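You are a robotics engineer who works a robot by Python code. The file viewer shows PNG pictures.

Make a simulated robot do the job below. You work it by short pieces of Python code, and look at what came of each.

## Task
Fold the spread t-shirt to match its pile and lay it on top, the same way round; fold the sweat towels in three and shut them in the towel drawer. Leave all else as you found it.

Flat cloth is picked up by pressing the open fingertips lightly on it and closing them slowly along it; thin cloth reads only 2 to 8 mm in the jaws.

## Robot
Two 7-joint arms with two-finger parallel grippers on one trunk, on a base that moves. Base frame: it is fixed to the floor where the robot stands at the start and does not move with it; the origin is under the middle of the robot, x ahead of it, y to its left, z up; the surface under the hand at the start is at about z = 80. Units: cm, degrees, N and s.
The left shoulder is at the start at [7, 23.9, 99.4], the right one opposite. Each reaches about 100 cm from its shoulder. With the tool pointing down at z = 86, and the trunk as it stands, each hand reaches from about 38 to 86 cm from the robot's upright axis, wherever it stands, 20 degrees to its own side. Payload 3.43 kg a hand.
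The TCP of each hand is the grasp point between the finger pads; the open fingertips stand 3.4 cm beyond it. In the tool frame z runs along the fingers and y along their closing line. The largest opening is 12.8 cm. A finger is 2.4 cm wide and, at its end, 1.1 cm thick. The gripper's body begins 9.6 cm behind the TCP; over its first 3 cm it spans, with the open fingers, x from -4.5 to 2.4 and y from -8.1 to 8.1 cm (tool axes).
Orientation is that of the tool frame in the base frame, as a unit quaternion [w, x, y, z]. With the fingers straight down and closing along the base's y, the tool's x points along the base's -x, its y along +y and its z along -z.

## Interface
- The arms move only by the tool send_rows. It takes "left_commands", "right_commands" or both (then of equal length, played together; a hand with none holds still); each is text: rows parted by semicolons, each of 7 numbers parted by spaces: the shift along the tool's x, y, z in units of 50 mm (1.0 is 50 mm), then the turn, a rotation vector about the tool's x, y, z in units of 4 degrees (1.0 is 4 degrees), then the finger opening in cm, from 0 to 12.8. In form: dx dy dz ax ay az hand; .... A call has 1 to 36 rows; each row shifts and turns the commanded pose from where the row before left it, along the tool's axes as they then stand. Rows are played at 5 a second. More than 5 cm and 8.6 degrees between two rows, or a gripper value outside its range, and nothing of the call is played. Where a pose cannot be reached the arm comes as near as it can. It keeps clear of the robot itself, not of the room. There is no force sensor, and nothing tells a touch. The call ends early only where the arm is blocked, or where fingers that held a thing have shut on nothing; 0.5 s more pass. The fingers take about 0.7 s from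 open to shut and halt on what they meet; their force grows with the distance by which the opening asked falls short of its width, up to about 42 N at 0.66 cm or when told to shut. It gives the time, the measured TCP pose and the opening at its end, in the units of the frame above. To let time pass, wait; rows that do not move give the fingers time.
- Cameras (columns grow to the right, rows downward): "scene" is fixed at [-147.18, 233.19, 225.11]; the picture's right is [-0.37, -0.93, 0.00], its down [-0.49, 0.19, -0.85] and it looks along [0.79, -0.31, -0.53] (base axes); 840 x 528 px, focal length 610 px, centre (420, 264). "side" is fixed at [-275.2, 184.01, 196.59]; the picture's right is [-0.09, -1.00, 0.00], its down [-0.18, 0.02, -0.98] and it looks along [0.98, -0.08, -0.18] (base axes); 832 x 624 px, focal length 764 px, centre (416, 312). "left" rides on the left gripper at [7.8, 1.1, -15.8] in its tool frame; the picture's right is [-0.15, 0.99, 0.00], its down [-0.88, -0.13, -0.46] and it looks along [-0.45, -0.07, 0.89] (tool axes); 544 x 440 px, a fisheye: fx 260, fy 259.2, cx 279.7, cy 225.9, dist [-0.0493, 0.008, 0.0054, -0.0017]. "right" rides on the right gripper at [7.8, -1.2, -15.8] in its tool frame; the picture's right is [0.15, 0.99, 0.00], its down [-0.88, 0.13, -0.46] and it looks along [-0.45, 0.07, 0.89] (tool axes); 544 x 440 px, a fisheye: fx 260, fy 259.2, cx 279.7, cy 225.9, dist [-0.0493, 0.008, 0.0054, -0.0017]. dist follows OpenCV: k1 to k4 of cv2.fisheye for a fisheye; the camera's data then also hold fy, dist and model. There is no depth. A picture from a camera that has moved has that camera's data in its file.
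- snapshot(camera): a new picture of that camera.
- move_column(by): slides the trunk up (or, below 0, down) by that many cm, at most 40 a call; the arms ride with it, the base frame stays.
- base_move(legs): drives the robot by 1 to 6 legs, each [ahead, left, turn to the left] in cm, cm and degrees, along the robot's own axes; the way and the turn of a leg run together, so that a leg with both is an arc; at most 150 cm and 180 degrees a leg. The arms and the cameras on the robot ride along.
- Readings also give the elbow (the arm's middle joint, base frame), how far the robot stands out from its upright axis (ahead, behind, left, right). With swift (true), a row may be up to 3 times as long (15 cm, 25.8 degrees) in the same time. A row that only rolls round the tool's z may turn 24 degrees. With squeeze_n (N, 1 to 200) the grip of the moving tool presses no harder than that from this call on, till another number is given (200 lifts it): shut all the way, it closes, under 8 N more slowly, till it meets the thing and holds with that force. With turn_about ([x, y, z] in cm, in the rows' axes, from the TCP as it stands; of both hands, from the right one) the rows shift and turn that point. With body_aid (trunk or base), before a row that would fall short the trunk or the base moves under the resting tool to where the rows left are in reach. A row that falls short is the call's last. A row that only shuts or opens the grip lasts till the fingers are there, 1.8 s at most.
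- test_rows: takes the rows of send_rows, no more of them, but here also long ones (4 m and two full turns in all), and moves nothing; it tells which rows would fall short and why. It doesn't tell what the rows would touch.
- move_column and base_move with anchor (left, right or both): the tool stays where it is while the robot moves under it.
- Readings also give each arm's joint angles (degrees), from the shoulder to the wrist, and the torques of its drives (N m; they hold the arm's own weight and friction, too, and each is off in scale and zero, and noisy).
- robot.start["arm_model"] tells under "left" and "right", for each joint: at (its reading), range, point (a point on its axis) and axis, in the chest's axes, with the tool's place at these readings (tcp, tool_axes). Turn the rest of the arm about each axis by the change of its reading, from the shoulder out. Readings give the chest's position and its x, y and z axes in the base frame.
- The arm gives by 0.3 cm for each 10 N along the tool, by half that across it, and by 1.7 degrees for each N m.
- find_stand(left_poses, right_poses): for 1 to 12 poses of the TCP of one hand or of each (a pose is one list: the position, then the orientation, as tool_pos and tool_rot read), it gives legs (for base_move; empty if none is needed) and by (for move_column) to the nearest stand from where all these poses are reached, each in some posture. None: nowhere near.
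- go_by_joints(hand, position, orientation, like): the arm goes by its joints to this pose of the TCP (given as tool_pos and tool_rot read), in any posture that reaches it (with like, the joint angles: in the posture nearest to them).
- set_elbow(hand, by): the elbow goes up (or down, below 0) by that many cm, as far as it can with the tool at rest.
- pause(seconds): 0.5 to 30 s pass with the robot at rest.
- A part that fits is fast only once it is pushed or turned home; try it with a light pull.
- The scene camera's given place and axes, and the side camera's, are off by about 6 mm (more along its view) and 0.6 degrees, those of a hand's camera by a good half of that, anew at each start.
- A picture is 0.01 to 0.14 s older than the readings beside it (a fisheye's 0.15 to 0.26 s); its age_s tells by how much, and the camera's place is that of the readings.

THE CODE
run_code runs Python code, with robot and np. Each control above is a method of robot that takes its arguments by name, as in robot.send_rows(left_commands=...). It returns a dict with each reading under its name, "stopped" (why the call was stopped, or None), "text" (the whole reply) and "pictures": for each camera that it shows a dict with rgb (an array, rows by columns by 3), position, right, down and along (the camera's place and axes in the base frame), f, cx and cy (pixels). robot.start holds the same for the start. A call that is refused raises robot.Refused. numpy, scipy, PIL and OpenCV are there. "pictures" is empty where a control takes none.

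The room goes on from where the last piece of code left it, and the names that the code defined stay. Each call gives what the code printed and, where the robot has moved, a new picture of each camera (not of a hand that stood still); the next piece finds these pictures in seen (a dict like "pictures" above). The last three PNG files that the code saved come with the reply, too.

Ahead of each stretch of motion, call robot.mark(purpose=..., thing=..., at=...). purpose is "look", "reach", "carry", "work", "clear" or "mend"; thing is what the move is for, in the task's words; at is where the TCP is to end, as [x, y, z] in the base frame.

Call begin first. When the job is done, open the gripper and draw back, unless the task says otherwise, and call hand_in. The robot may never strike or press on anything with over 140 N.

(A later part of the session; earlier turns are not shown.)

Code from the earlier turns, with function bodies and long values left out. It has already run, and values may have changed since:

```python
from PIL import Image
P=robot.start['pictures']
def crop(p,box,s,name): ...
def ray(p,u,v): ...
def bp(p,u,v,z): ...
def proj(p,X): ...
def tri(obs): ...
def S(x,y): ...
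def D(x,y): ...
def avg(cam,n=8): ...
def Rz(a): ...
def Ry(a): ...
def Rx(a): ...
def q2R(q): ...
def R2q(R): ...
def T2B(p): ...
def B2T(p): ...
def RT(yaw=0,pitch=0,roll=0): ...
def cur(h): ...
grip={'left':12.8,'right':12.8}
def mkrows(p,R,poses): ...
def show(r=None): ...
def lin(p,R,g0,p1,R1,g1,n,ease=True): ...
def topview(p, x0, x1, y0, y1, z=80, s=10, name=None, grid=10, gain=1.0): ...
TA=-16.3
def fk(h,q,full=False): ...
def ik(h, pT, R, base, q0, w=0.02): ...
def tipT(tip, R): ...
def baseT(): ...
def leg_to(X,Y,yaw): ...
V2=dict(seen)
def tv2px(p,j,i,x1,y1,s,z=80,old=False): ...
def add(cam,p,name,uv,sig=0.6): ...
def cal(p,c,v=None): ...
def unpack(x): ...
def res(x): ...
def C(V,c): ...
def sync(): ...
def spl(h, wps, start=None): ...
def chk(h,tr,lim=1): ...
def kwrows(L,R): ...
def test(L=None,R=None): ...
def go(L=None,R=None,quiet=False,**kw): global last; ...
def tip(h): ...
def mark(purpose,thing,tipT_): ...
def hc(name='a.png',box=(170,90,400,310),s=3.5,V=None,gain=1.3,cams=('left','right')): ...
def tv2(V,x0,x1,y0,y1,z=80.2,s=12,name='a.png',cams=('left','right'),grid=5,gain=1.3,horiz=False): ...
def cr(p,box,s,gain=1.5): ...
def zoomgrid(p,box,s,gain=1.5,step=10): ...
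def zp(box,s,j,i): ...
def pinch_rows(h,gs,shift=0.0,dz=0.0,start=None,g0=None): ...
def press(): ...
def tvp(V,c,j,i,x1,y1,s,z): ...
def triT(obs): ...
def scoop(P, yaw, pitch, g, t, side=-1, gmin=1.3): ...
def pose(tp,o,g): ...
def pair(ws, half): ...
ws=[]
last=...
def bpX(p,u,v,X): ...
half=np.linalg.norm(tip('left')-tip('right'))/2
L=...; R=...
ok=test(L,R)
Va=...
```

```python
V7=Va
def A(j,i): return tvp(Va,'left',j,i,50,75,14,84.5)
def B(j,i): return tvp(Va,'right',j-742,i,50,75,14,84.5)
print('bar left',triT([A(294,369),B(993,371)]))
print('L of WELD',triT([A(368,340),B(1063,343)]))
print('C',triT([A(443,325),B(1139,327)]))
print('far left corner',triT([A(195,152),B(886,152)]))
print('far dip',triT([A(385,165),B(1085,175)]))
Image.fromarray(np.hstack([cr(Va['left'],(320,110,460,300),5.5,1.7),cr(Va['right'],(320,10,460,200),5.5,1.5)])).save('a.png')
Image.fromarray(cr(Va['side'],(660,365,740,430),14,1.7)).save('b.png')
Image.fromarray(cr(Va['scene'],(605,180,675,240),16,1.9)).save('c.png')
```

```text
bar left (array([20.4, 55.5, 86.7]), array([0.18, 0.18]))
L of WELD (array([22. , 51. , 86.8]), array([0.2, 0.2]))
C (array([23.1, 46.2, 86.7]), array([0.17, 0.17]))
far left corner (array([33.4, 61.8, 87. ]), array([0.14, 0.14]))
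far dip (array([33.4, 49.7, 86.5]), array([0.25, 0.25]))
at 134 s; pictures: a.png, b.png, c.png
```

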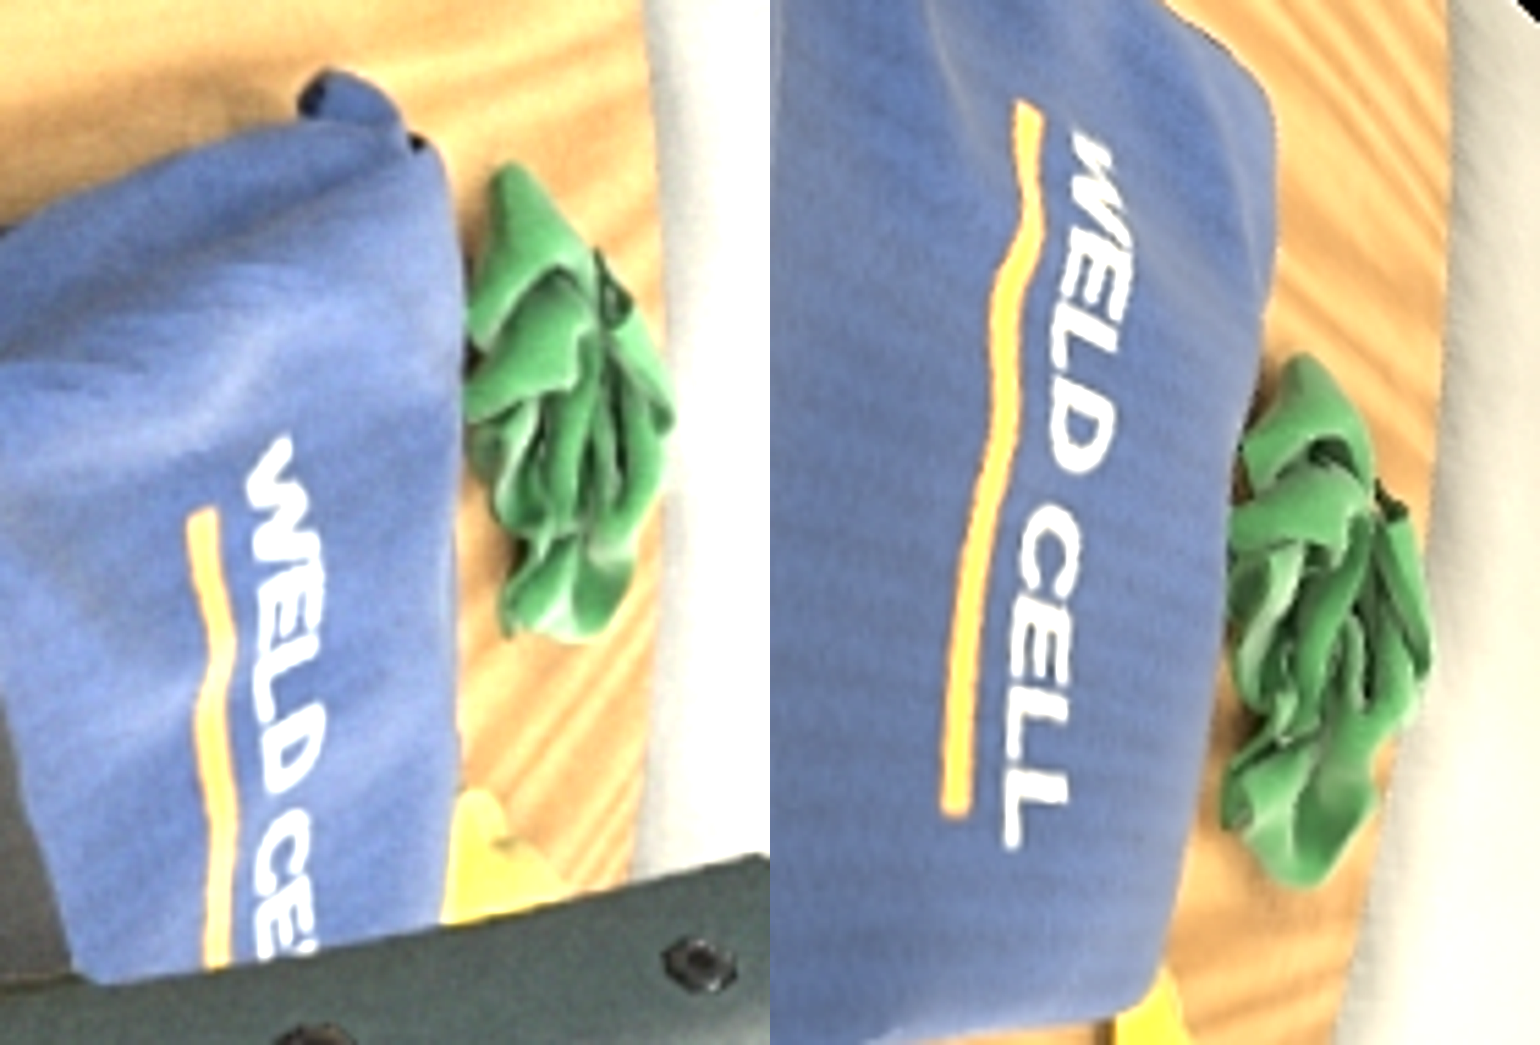

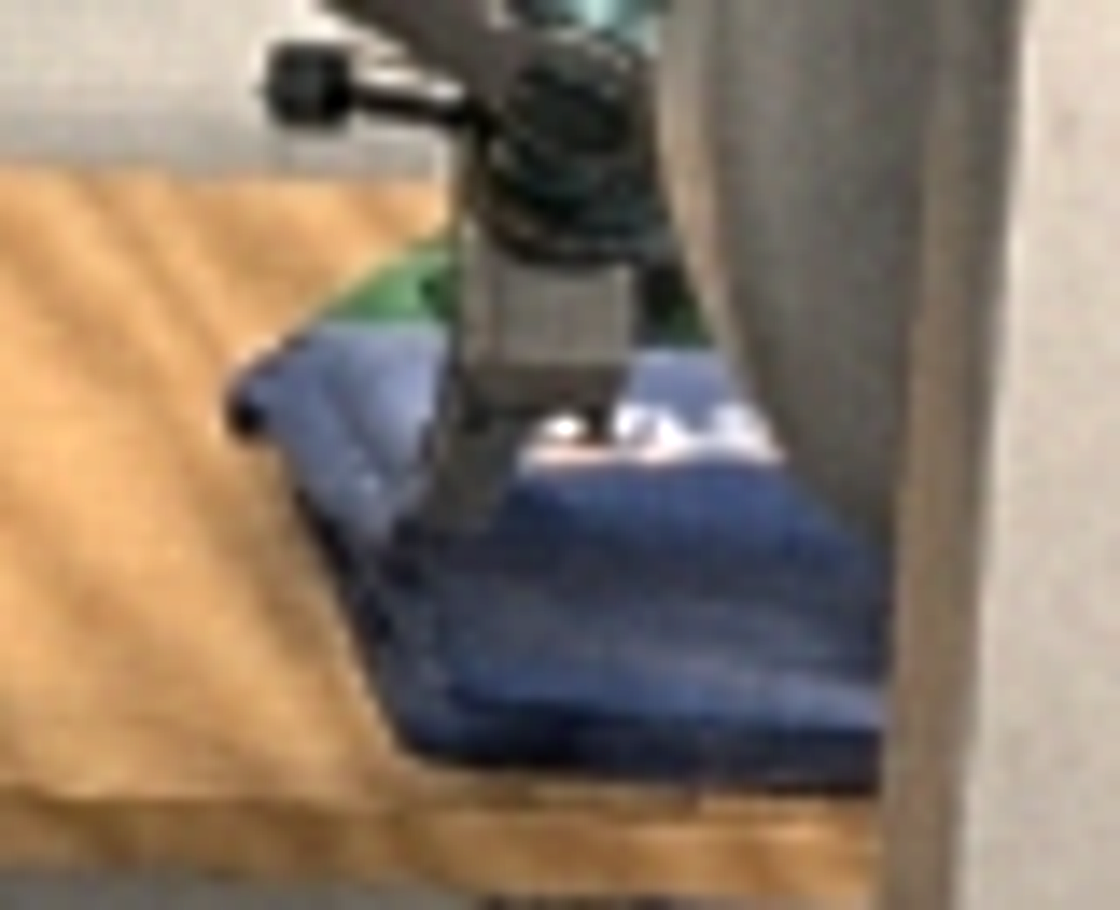

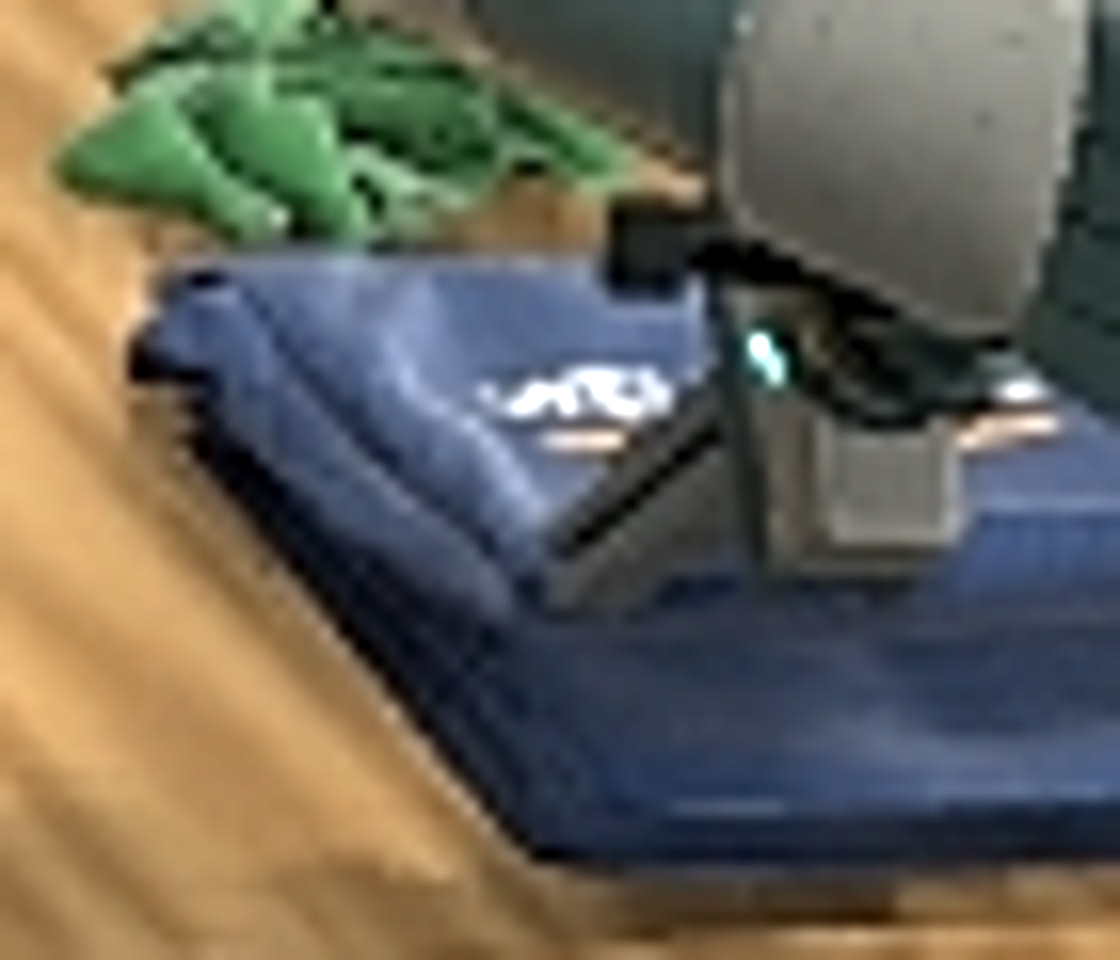

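```python
L,R=pair([(4,(4.6,48.0,85.3),90,-4,-4,45)],half)
def rel(h,tr,side,g1,n=3):
    # open to g1 with the finger on tool side 'side' at rest
    p,Rm,g=tr[-1]; out=[]
    for i in range(1,n+1):
        gg=0.7+(g1-0.7)*i/n; out.append((p-side*Rm[:,1]*(gg-0.7)/2*(0.6 if i==1 else 1),Rm,gg))
    return out
L1=rel('left',L,-1,3.0);R1=rel('right',R,-1,3.0)
tl=B2T(L1[-1][0]+3.4*L1[-1][1][:,2]);tr_=B2T(R1[-1][0]+3.4*R1[-1][1][:,2]);print(tl,tr_)
grip['left']=grip['right']=3.0
L2=spl('left',[(3,tl+[-2.8,0,1.2],(-90,-4,42),3.0),(4,(6,62,96),(-90,-4,28),3.0),(9,(28,60,106),(-90,0,20),3.0)],start=L1[-1][:2])
R2=spl('right',[(3,tr_+[-2.8,0,1.2],(-90,-4,42),3.0),(4,(5,34,96),(-90,-4,28),3.0),(9,(22,30,106),(-90,0,12),3.0)],start=R1[-1][:2])
grip['left']=grip['right']=0
if test(L+L1+L2,R+R1+R2):
    go(L,R)
    mark('clear','folded t-shirt',(28,60,106))
    go(L1+L2,R1+R2)
    Va={c:avg(c,3) for c in('left','right','scene','side')}
    tv2(Va,-5,50,22,75,z=85.5,s=14,cams=('left','right'),gain=1.5,horiz=True)
    Image.fromarray(cr(Va['scene'],(590,150,740,250),8,1.5)).save('c.png')
```

```text
[ 5.4131728  60.17518745 86.11119195] [ 5.4131728  35.71136442 86.11119195]
left 23 rows, max step [3.4 4. ]
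right 23 rows, max step [2.9 3.9]
every row is in reach
left tip [ 4.56 60.19 85.39] err [-0.04 -0.04  0.09] rot err [-0.2  0.1  0.2] open 0.68 q [83.0, 24.9, -124.6, 133.5, 20.0, -94.9, 31.4] tq [22.17, -1.01, 6.13, 4.09, -0.2, -0.19, -0.13]
right tip [ 4.61 35.71 85.29] err [ 0.01 -0.06 -0.01] rot err [ 0.1 -0.   0. ] open 0.78 q [96.5, 17.4, -143.6, 134.8, -164.1, 82.2, 54.9] tq [23.62, 0.27, 6.34, 2.46, -0.49, 0.81, 0.16]
left tip [ 28.01  60.09 105.99] err [ 0.    0.1  -0.01] rot err [-0.2  0.  -0.1] open 2.98 q [103.4, 23.7, -102.6, 81.5, 85.9, -73.8, -30.9] tq [30.82, -1.5, 8.99, -1.74, -0.42, 0.21, -0.08]
right tip [ 22.15  30.04 106.  ] err [ 0.14  0.04 -0.01] rot err [-0.  -0.2 -0. ] open 2.96 q [112.3, 29.4, -114.8, 88.6, -80.3, 70.4, -34.5] tq [27.56, -1.66, 10.73, -3.09, -0.24, 0.08, 0.07]
at 144 s; pictures: scene, right, left, side, a.png, c.png
```

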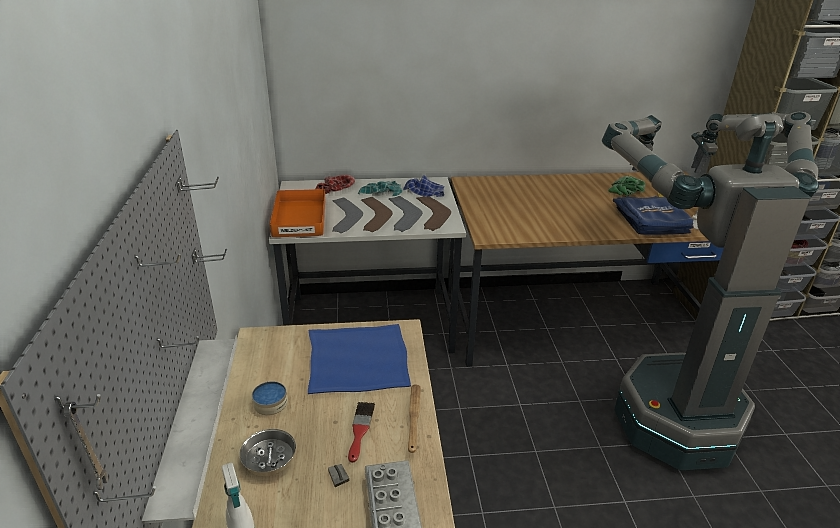

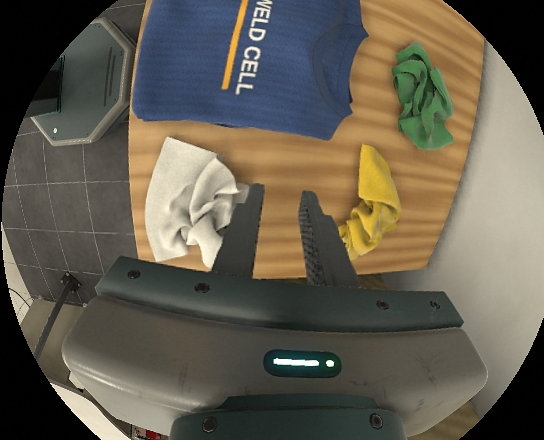

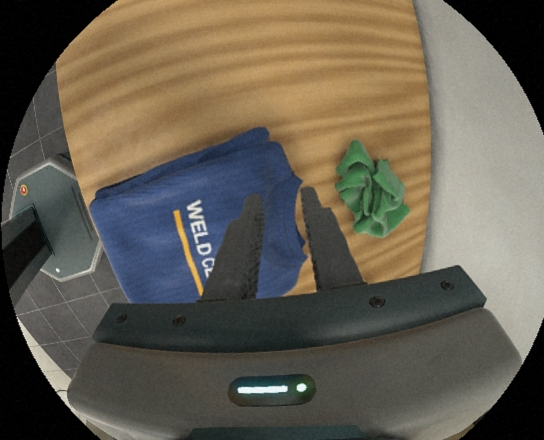

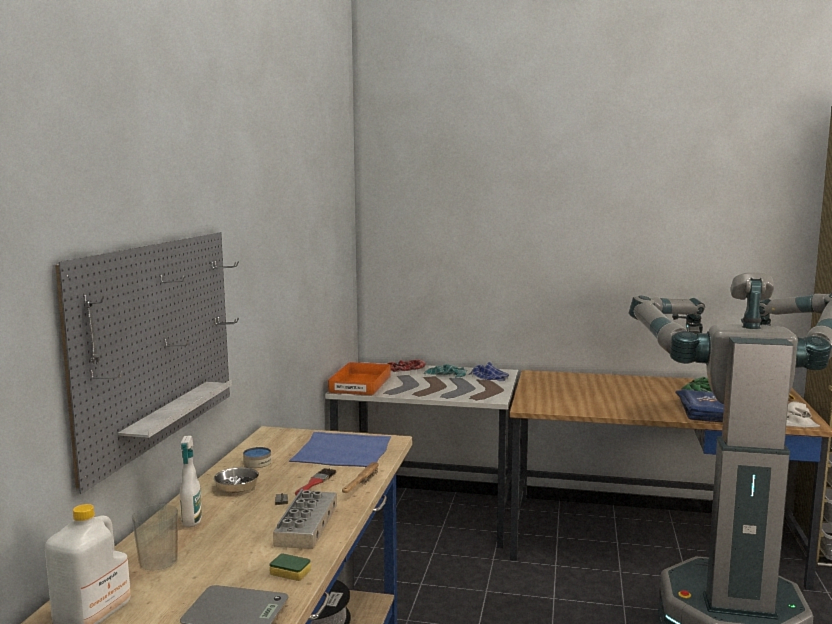

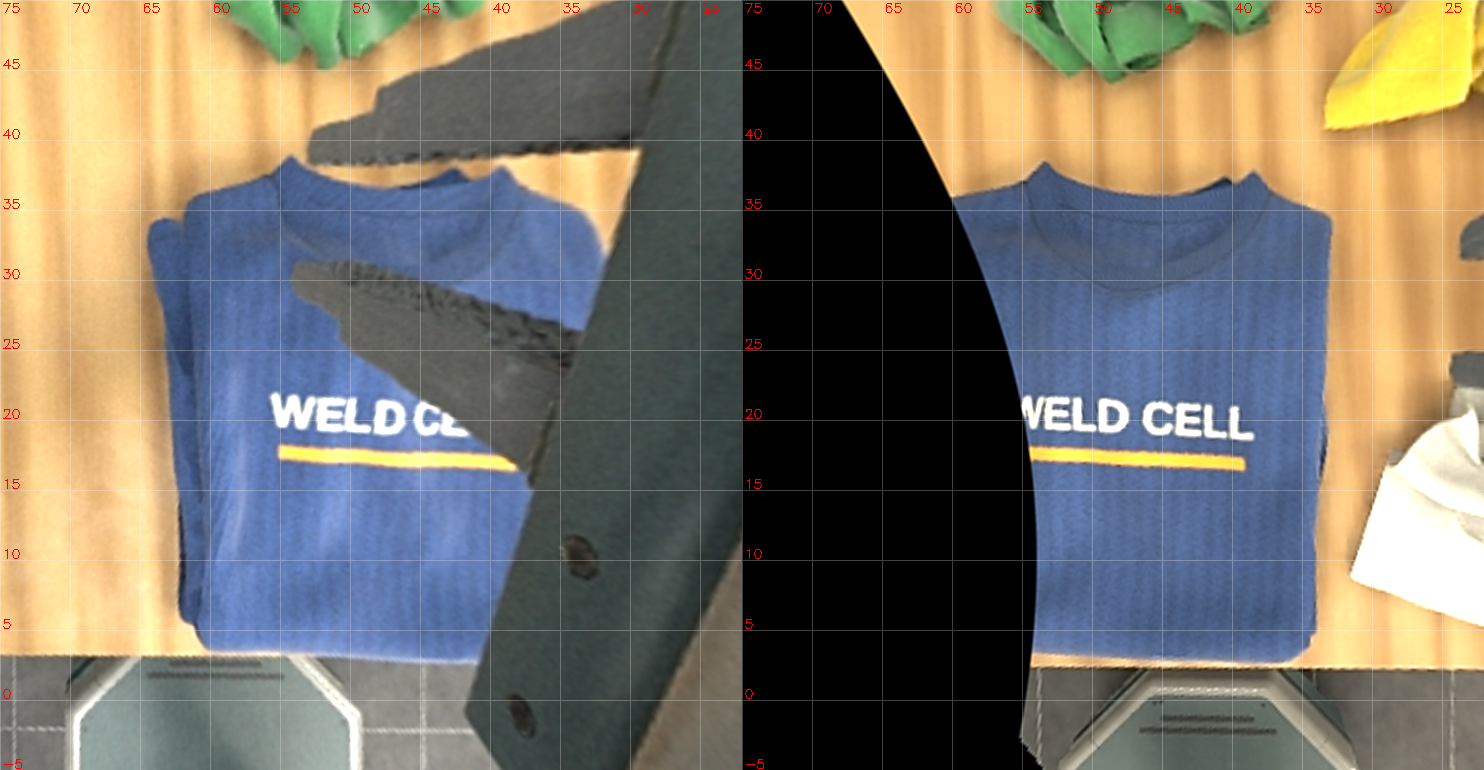

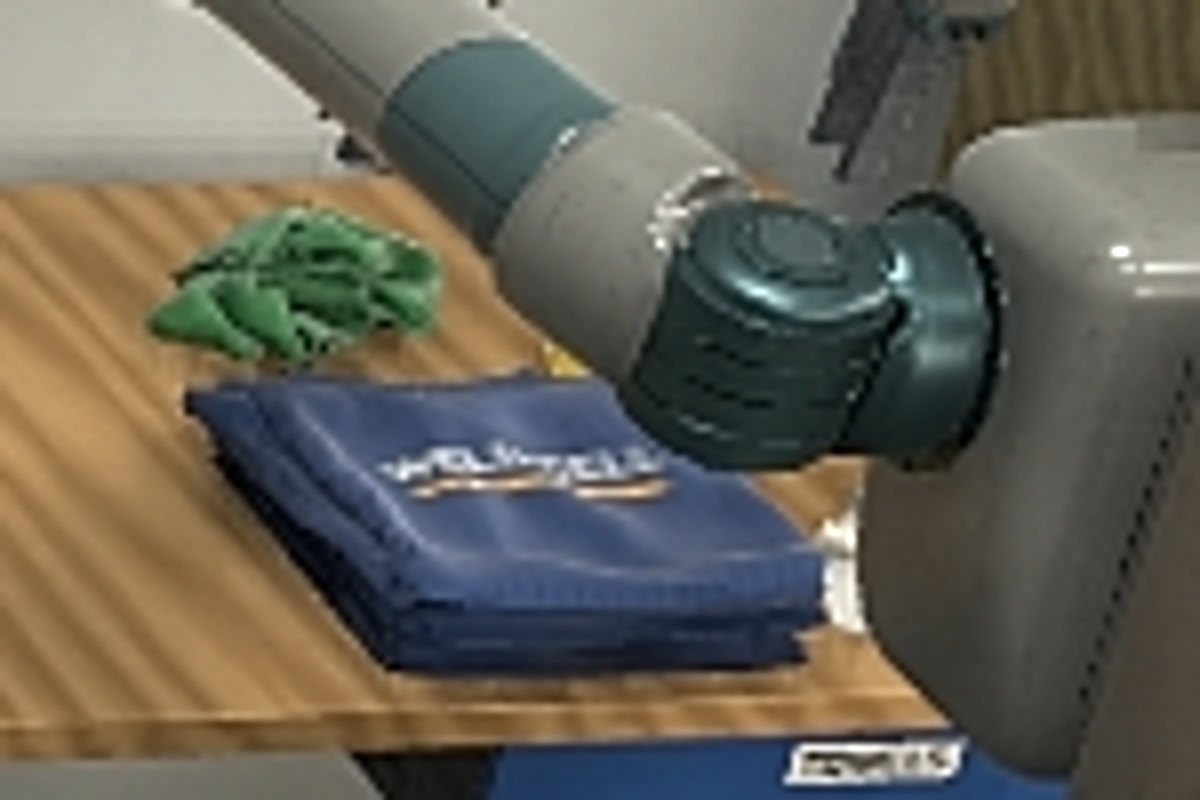

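```python
V8=Va
def A(j,i): return tvp(Va,'left',j,i,50,75,14,85.5)
def B(j,i): return tvp(Va,'right',j-742,i,50,75,14,85.5)
def Sx(j,i): return (C(Va,'scene'),*zp((590,150),8,j,i))
print('lower corner',triT([A(150,226),Sx(187,396)]))
print('upper corner',triT([A(188,202),Sx(222,381)]))
print('neck L',triT([A(291,157),B(1044,161)]),'neck R',triT([A(503,167),B(1254,172)]),'pile neck R',triT([A(456,170),B(1226,178)]))
print('bar',triT([A(515,466),B(1243,464)]),'C',triT([A(416,420),B(1143,418)]))
Image.fromarray(cr(Va['left'],(80,110,320,230),6,1.8)).save('a.png')
Image.fromarray(np.hstack([cr(Va['right'],(135,125,265,275),6,1.0),cr(Va['right'],(320,125,420,275),6,1.1)])).save('b.png')
Image.fromarray(np.hstack([cr(Va['right'],(380,35,470,160),8,1.4),cr(Va['left'],(325,125,420,250),8,1.4)])).save('c.png')
```

```text
lower corner (array([34.1, 64.2, 84.7]), array([0.01, 0.01]))
upper corner (array([35.7, 61.4, 84.9]), array([0.12, 0.12]))
neck L (array([39.2, 53.9, 84.4]), array([0.06, 0.06])) neck R (array([38.3, 38.4, 84.6]), array([0.1, 0.1])) pile neck R (array([38.9, 40.6, 82.6]), array([0.08, 0.08]))
bar (array([16.9, 39.2, 86.7]), array([0.03, 0.03])) C (array([20.1, 46.1, 86.8]), array([0.04, 0.04]))
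at 144 s; pictures: a.png, b.png, c.png
```

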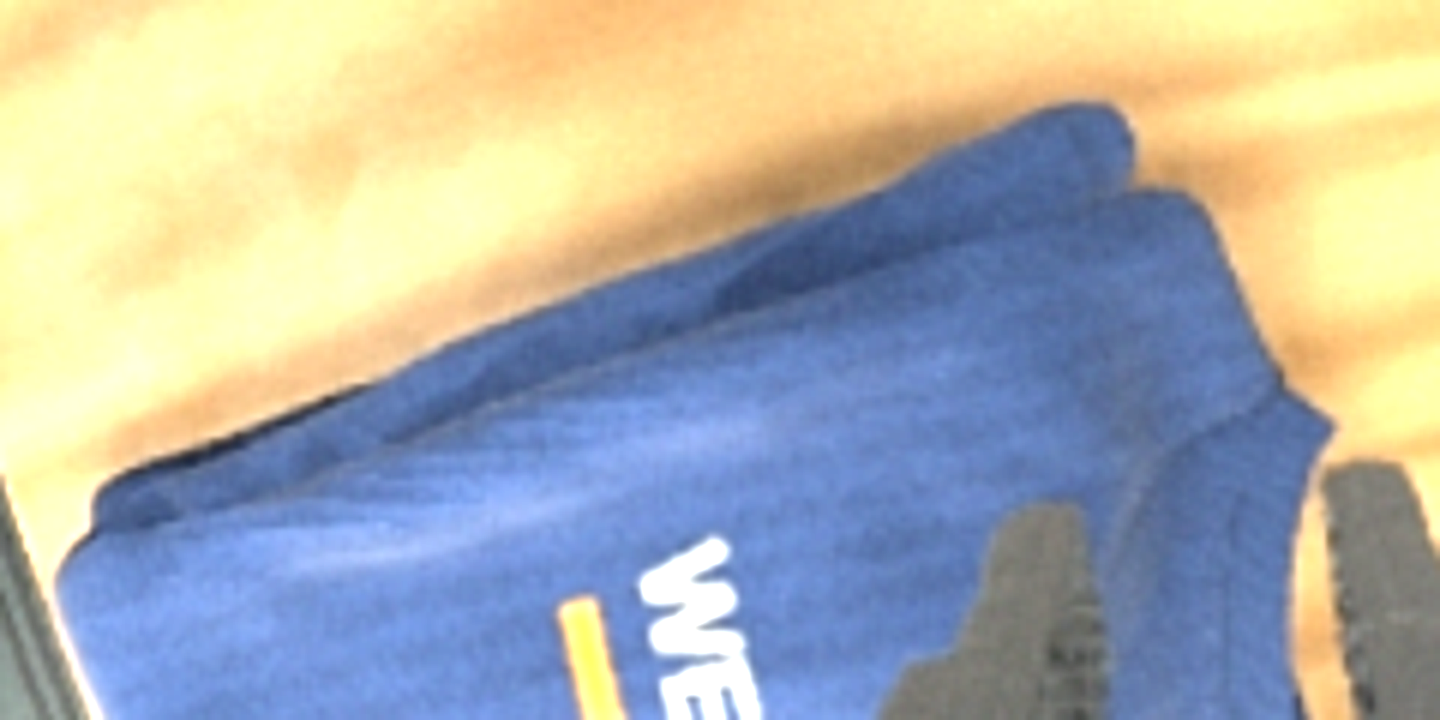

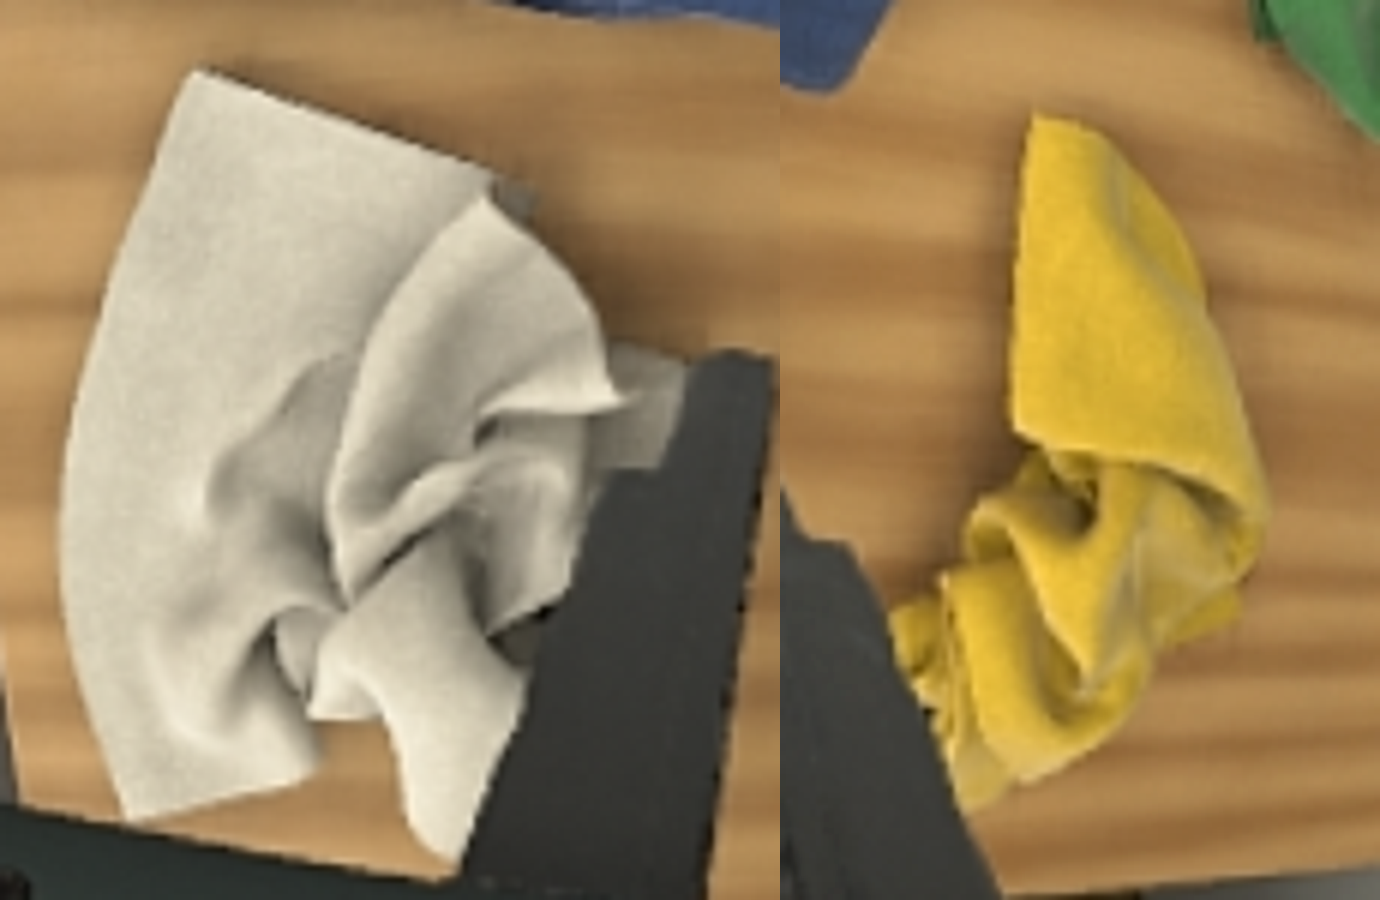

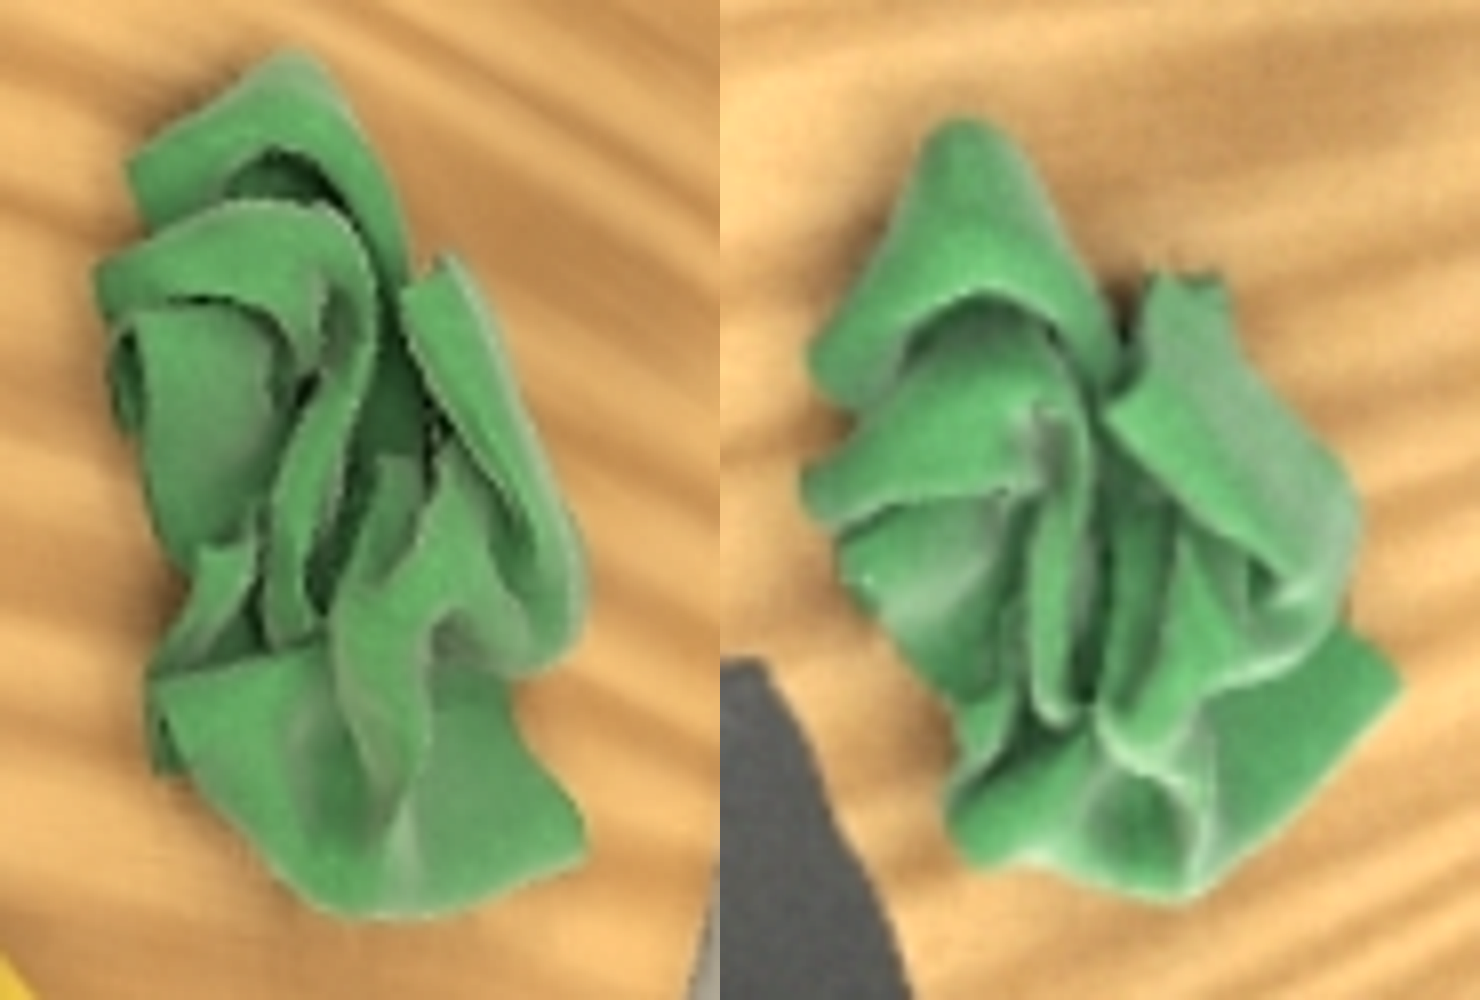

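```python
# handle corners
pl0=cal(P['left'],'left')
def Z(p,box,s,j,i): return (p,*zp(box,s,j,i))
s2=C(V2,'scene')
print('handle left', triT([Z(pl0,(0,120),3,788,190),Z(s2,(640,165),10,462,917),(C(V7,'right'),116,156)]))
print('handle right',triT([Z(pl0,(0,120),3,430,163),Z(s2,(640,165),10,760,908)]))
print('root left',triT([Z(pl0,(0,120),3,785,284),Z(s2,(640,165),10,418,880)]),'root right',triT([Z(pl0,(0,120),3,429,246),Z(s2,(640,165),10,718,876)]))
print('front BL',triT([Z(pl0,(0,120),3,1105,283),Z(s2,(640,165),10,78,980)]),'front BR',triT([Z(pl0,(0,120),3,243,189),Z(s2,(640,165),10,1000,940)]))
Image.fromarray(cr(V2['scene'],(600,230,760,300),8,2.6)).save('a.png')
Image.fromarray(cr(V2['side'],(670,415,832,480),8,2.2)).save('b.png')
Image.fromarray(cr(V7['right'],(80,20,220,280),4,1.3)).save('c.png')
show()
```

```text
handle left (array([-2.8, 37.7, 70. ]), array([0.19, 0.09, 0.12]))
handle right (array([-2.7, 22.1, 69.8]), array([0.06, 0.06]))
root left (array([ 1.1, 38.1, 69.8]), array([0.09, 0.09])) root right (array([ 1.5, 21.6, 69.1]), array([0.15, 0.15]))
front BL (array([ 1.6, 54.3, 64. ]), array([0.38, 0.38])) front BR (array([ 1. ,  5.5, 65. ]), array([0.13, 0.13]))
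left T [ 26.84  60.1  109.18] ypr [-90.1   0.2  20. ] open 2.98 q [103.4, 23.7, -102.6, 81.5, 85.9, -73.8, -30.9] elbT [ -3.  86. 134.]
right T [ 21.43  30.04 109.32] ypr [-90.   -0.   12.2] open 2.96 q [112.3, 29.4, -114.8, 88.6, -80.3, 70.4, -34.5] elbT [ -7.   6. 139.]
t 143.6 stopped None baseT [-50.4  47.9] -0.1 chest z 125.25
at 144 s; pictures: a.png, b.png, c.png
```

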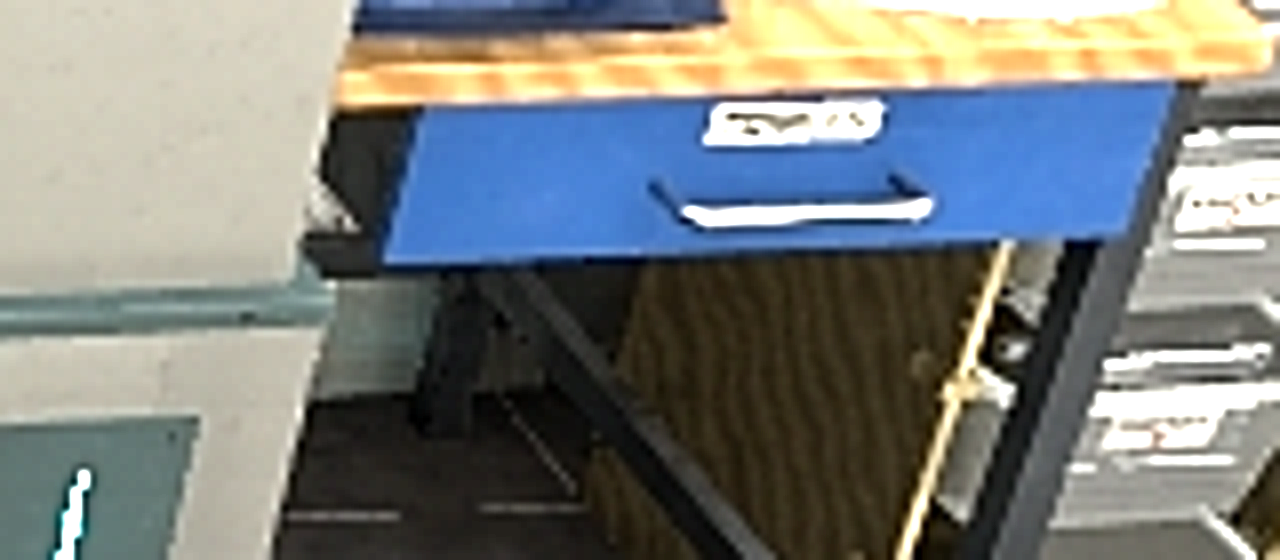

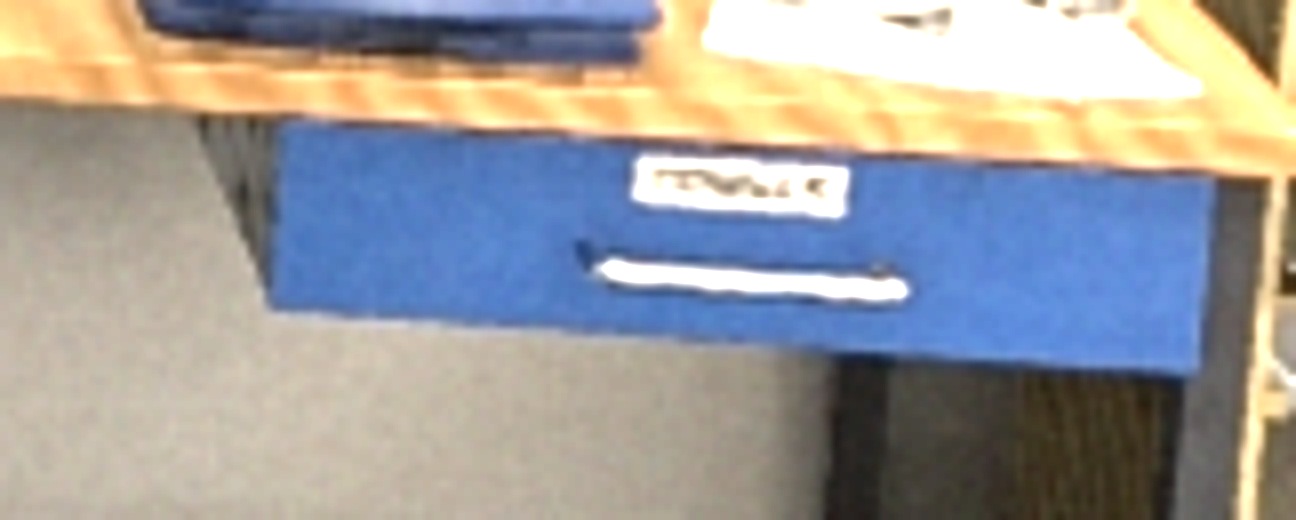

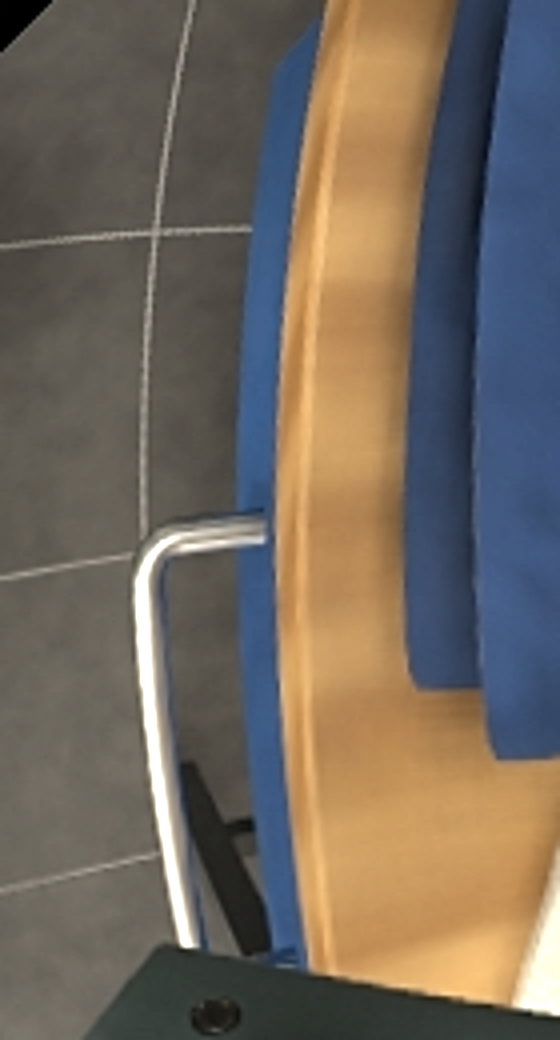

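```python
L=spl('left',[(7,(31,68,89),(-90,0,26),0),(3,(31.5,67.3,84.3),(-90,0,26),0),(5,(32,62.8,84.3),(-90,0,26),0),(3,(32,66.5,86),(-90,0,26),0),(7,(24,62,104),(-90,0,20),0)])
R=spl('right',[(11,(-3,30,92),(-90,0,18),2.8),(14,(-4.2,30,74),(-90,0,20),2.8)])
if test(L,R):
    mark('work','folded t-shirt corner',(32,62.8,84.3))
    go(L[:15],R[:15])
    mark('reach','towel drawer handle',(-2.5,30,68.3))
    go(L[15:],R[15:])
    Va={c:avg(c,2) for c in('left','right')}
    a=topview(C(Va,'left'),-5,50,22,75,85,14,grid=5,gain=1.5); b=topview(C(Va,'right'),-12,10,18,42,70,35,grid=2,gain=1.3)
    Image.fromarray(np.hstack([a,b[:a.shape[0]]])).save('a.png')
```

```text
left 25 rows, max step [3.7 1.1]
right 25 rows, max step [3.4 0.7]
every row is in reach
left tip [32.   62.93 84.3 ] err [0.01 0.14 0.  ] rot err [-0.   0.3  0. ] open 0.0 q [85.4, 22.4, -109.7, 73.2, 67.1, -54.0, -26.2] tq [30.25, -2.13, 7.9, -0.07, -0.13, 0.43, -0.08]
right tip [-3.4  30.   86.17] err [ 0.1   0.01 -0.01] rot err [-0.2  0.1 -0.1] open 2.96 q [94.1, 37.8, -124.8, 139.1, -132.6, 73.2, 21.6] tq [20.56, 0.02, 7.58, 2.76, -0.6, 0.26, 0.07]
left tip [ 23.97  62.04 103.92] err [-0.02  0.05 -0.07] rot err [0.  0.2 0. ] open 0.0 q [104.0, 28.7, -105.1, 92.0, 83.8, -72.3, -24.8] tq [30.05, -2.15, 9.22, -2.03, -0.35, 0.01, -0.11]
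right tip [-4.08 29.98 73.92] err [ 0.13 -0.01 -0.07] rot err [ 0.   0.2 -0.1] open 2.96 q [77.0, 36.7, -126.1, 129.3, -149.3, 72.0, 22.1] tq [19.92, 1.64, 7.29, 3.66, -0.63, 0.32, 0.13]
at 150 s; pictures: scene, right, left, side, a.png
```

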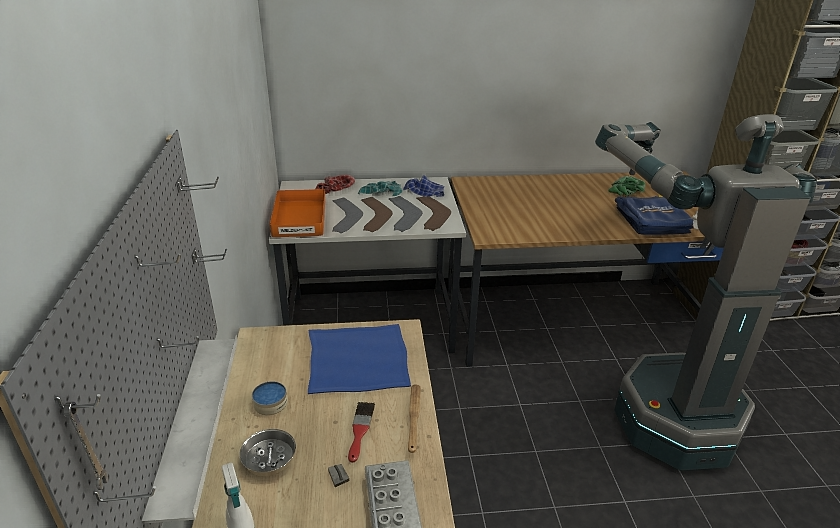

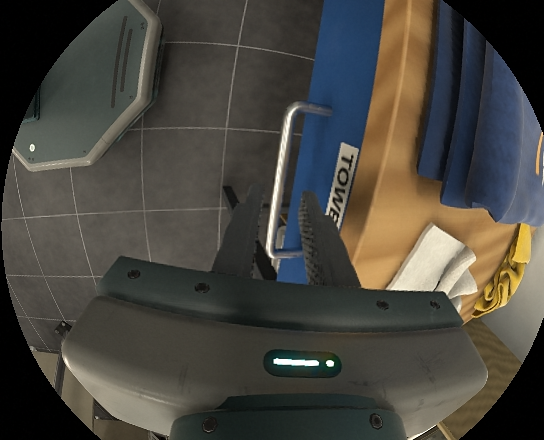

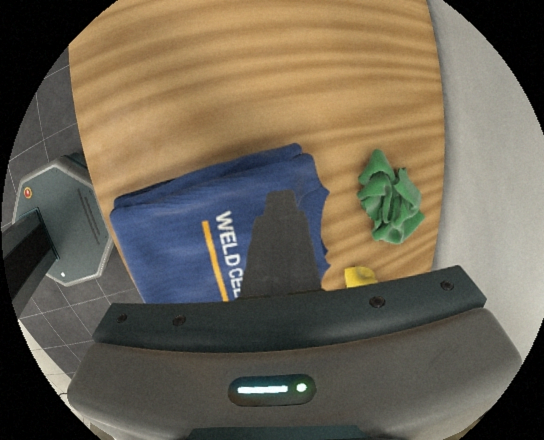

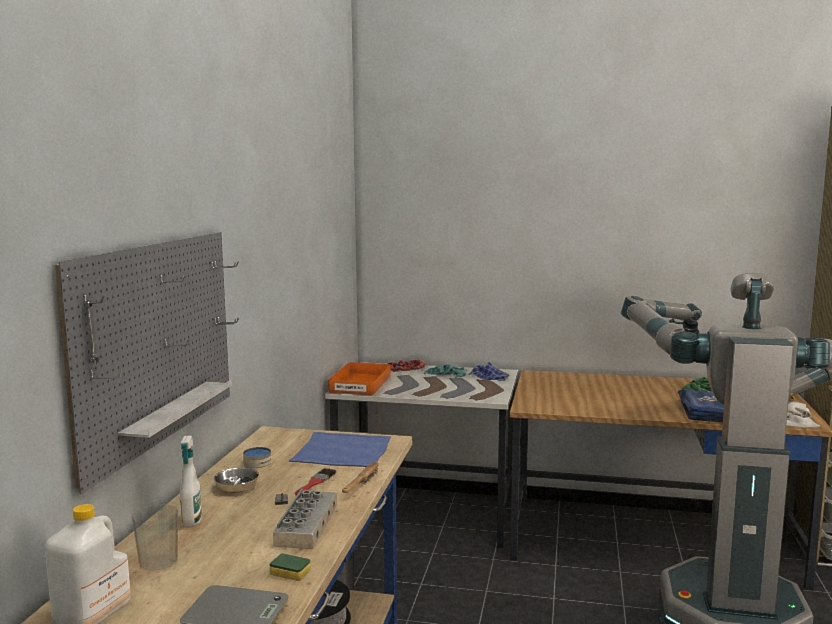

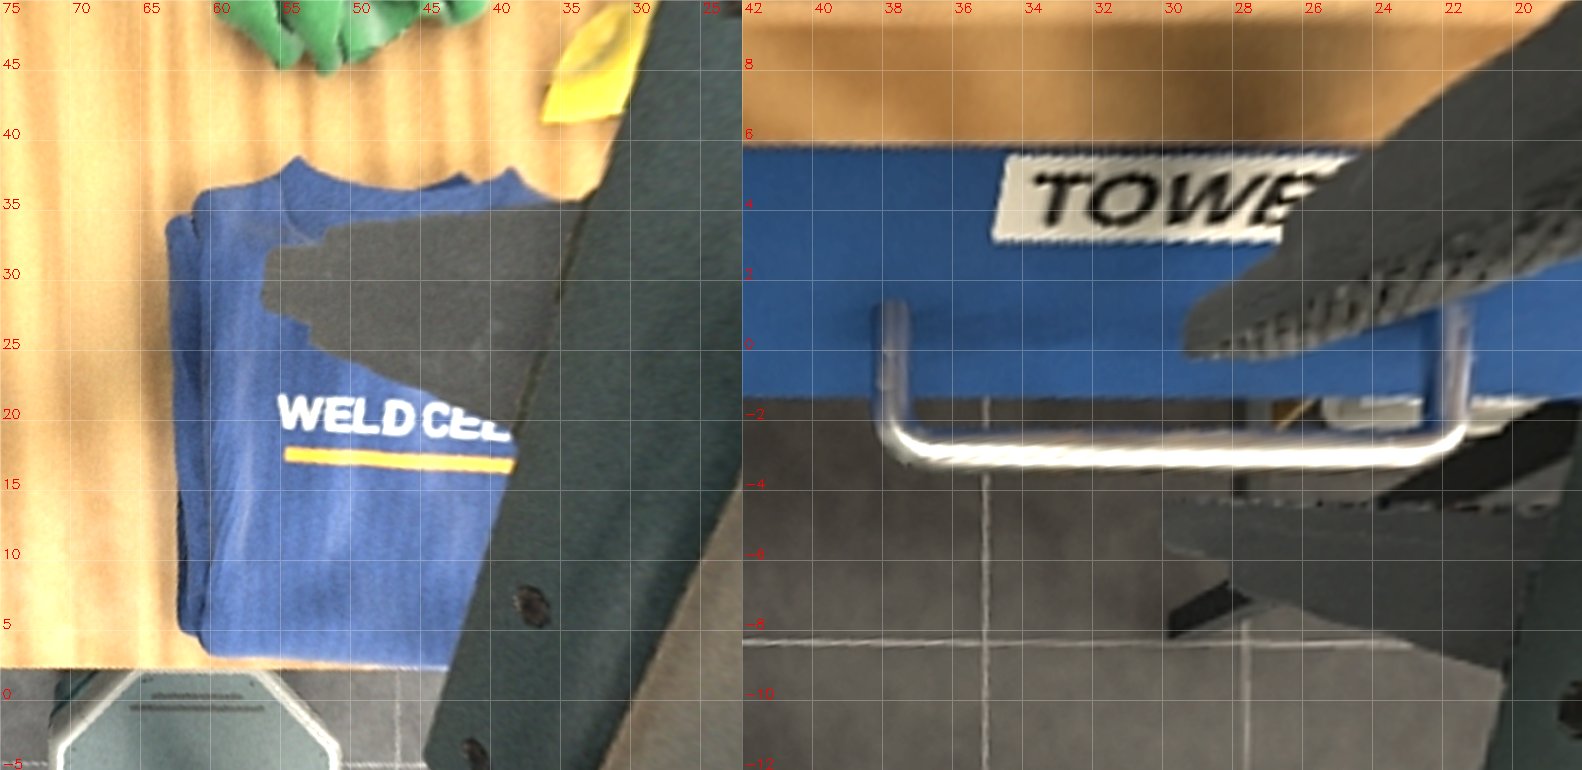

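```python
R=spl('right',[(5,(-2.35,29.9,68.3),(-90,0,20),2.8),(3,(-2.35,29.9,68.3),(-90,0,20),0),(2,(-2.35,29.9,68.3),(-90,0,20),0)])
grip['right']=0
def barpose(X,ro): return (X+1.9*np.sin(np.radians(ro))-0.1,29.9,70.08-1.9*np.cos(np.radians(ro)))
R2=spl('right',[(4,barpose(-6,19),(-90,0,19),0),(8,barpose(-20,8),(-90,0,8),0)],start=R[-1][:2])
R3=spl('right',[(8,barpose(-31,-3),(-90,0,-3),0)],start=R2[-1][:2])
grip['right']=2.8
test(None,R+R2+R3)
if test(None,R+R2):
    go(None,R)
    if 0.6<last['right_opening']<1.6:
        mark('work','towel drawer',barpose(-31,0))
        go(None,R2)
```

```text
right 30 rows, max step [2.1 1.8]
every row is in reach
right 22 rows, max step [2.1 1.8]
every row is in reach
right tip [-2.2  29.83 68.28] err [ 0.13 -0.06 -0.02] rot err [-0.3 -0.2  0.3] open 1.17 q [69.8, 36.3, -123.4, 120.0, -152.8, 67.9, 17.7] tq [19.75, 3.64, 7.56, 4.43, -0.24, 0.2, 0.37]
right tip [-19.52  29.76  68.27] err [ 0.26 -0.12  0.06] rot err [-0.7 -0.7  0.4] open 1.17 q [59.3, 38.4, -123.7, 135.3, -154.5, 80.2, 23.1] tq [12.68, 4.18, 4.61, 7.45, 0.49, -0.59, 0.5]
at 156 s; pictures: scene, right, side
```

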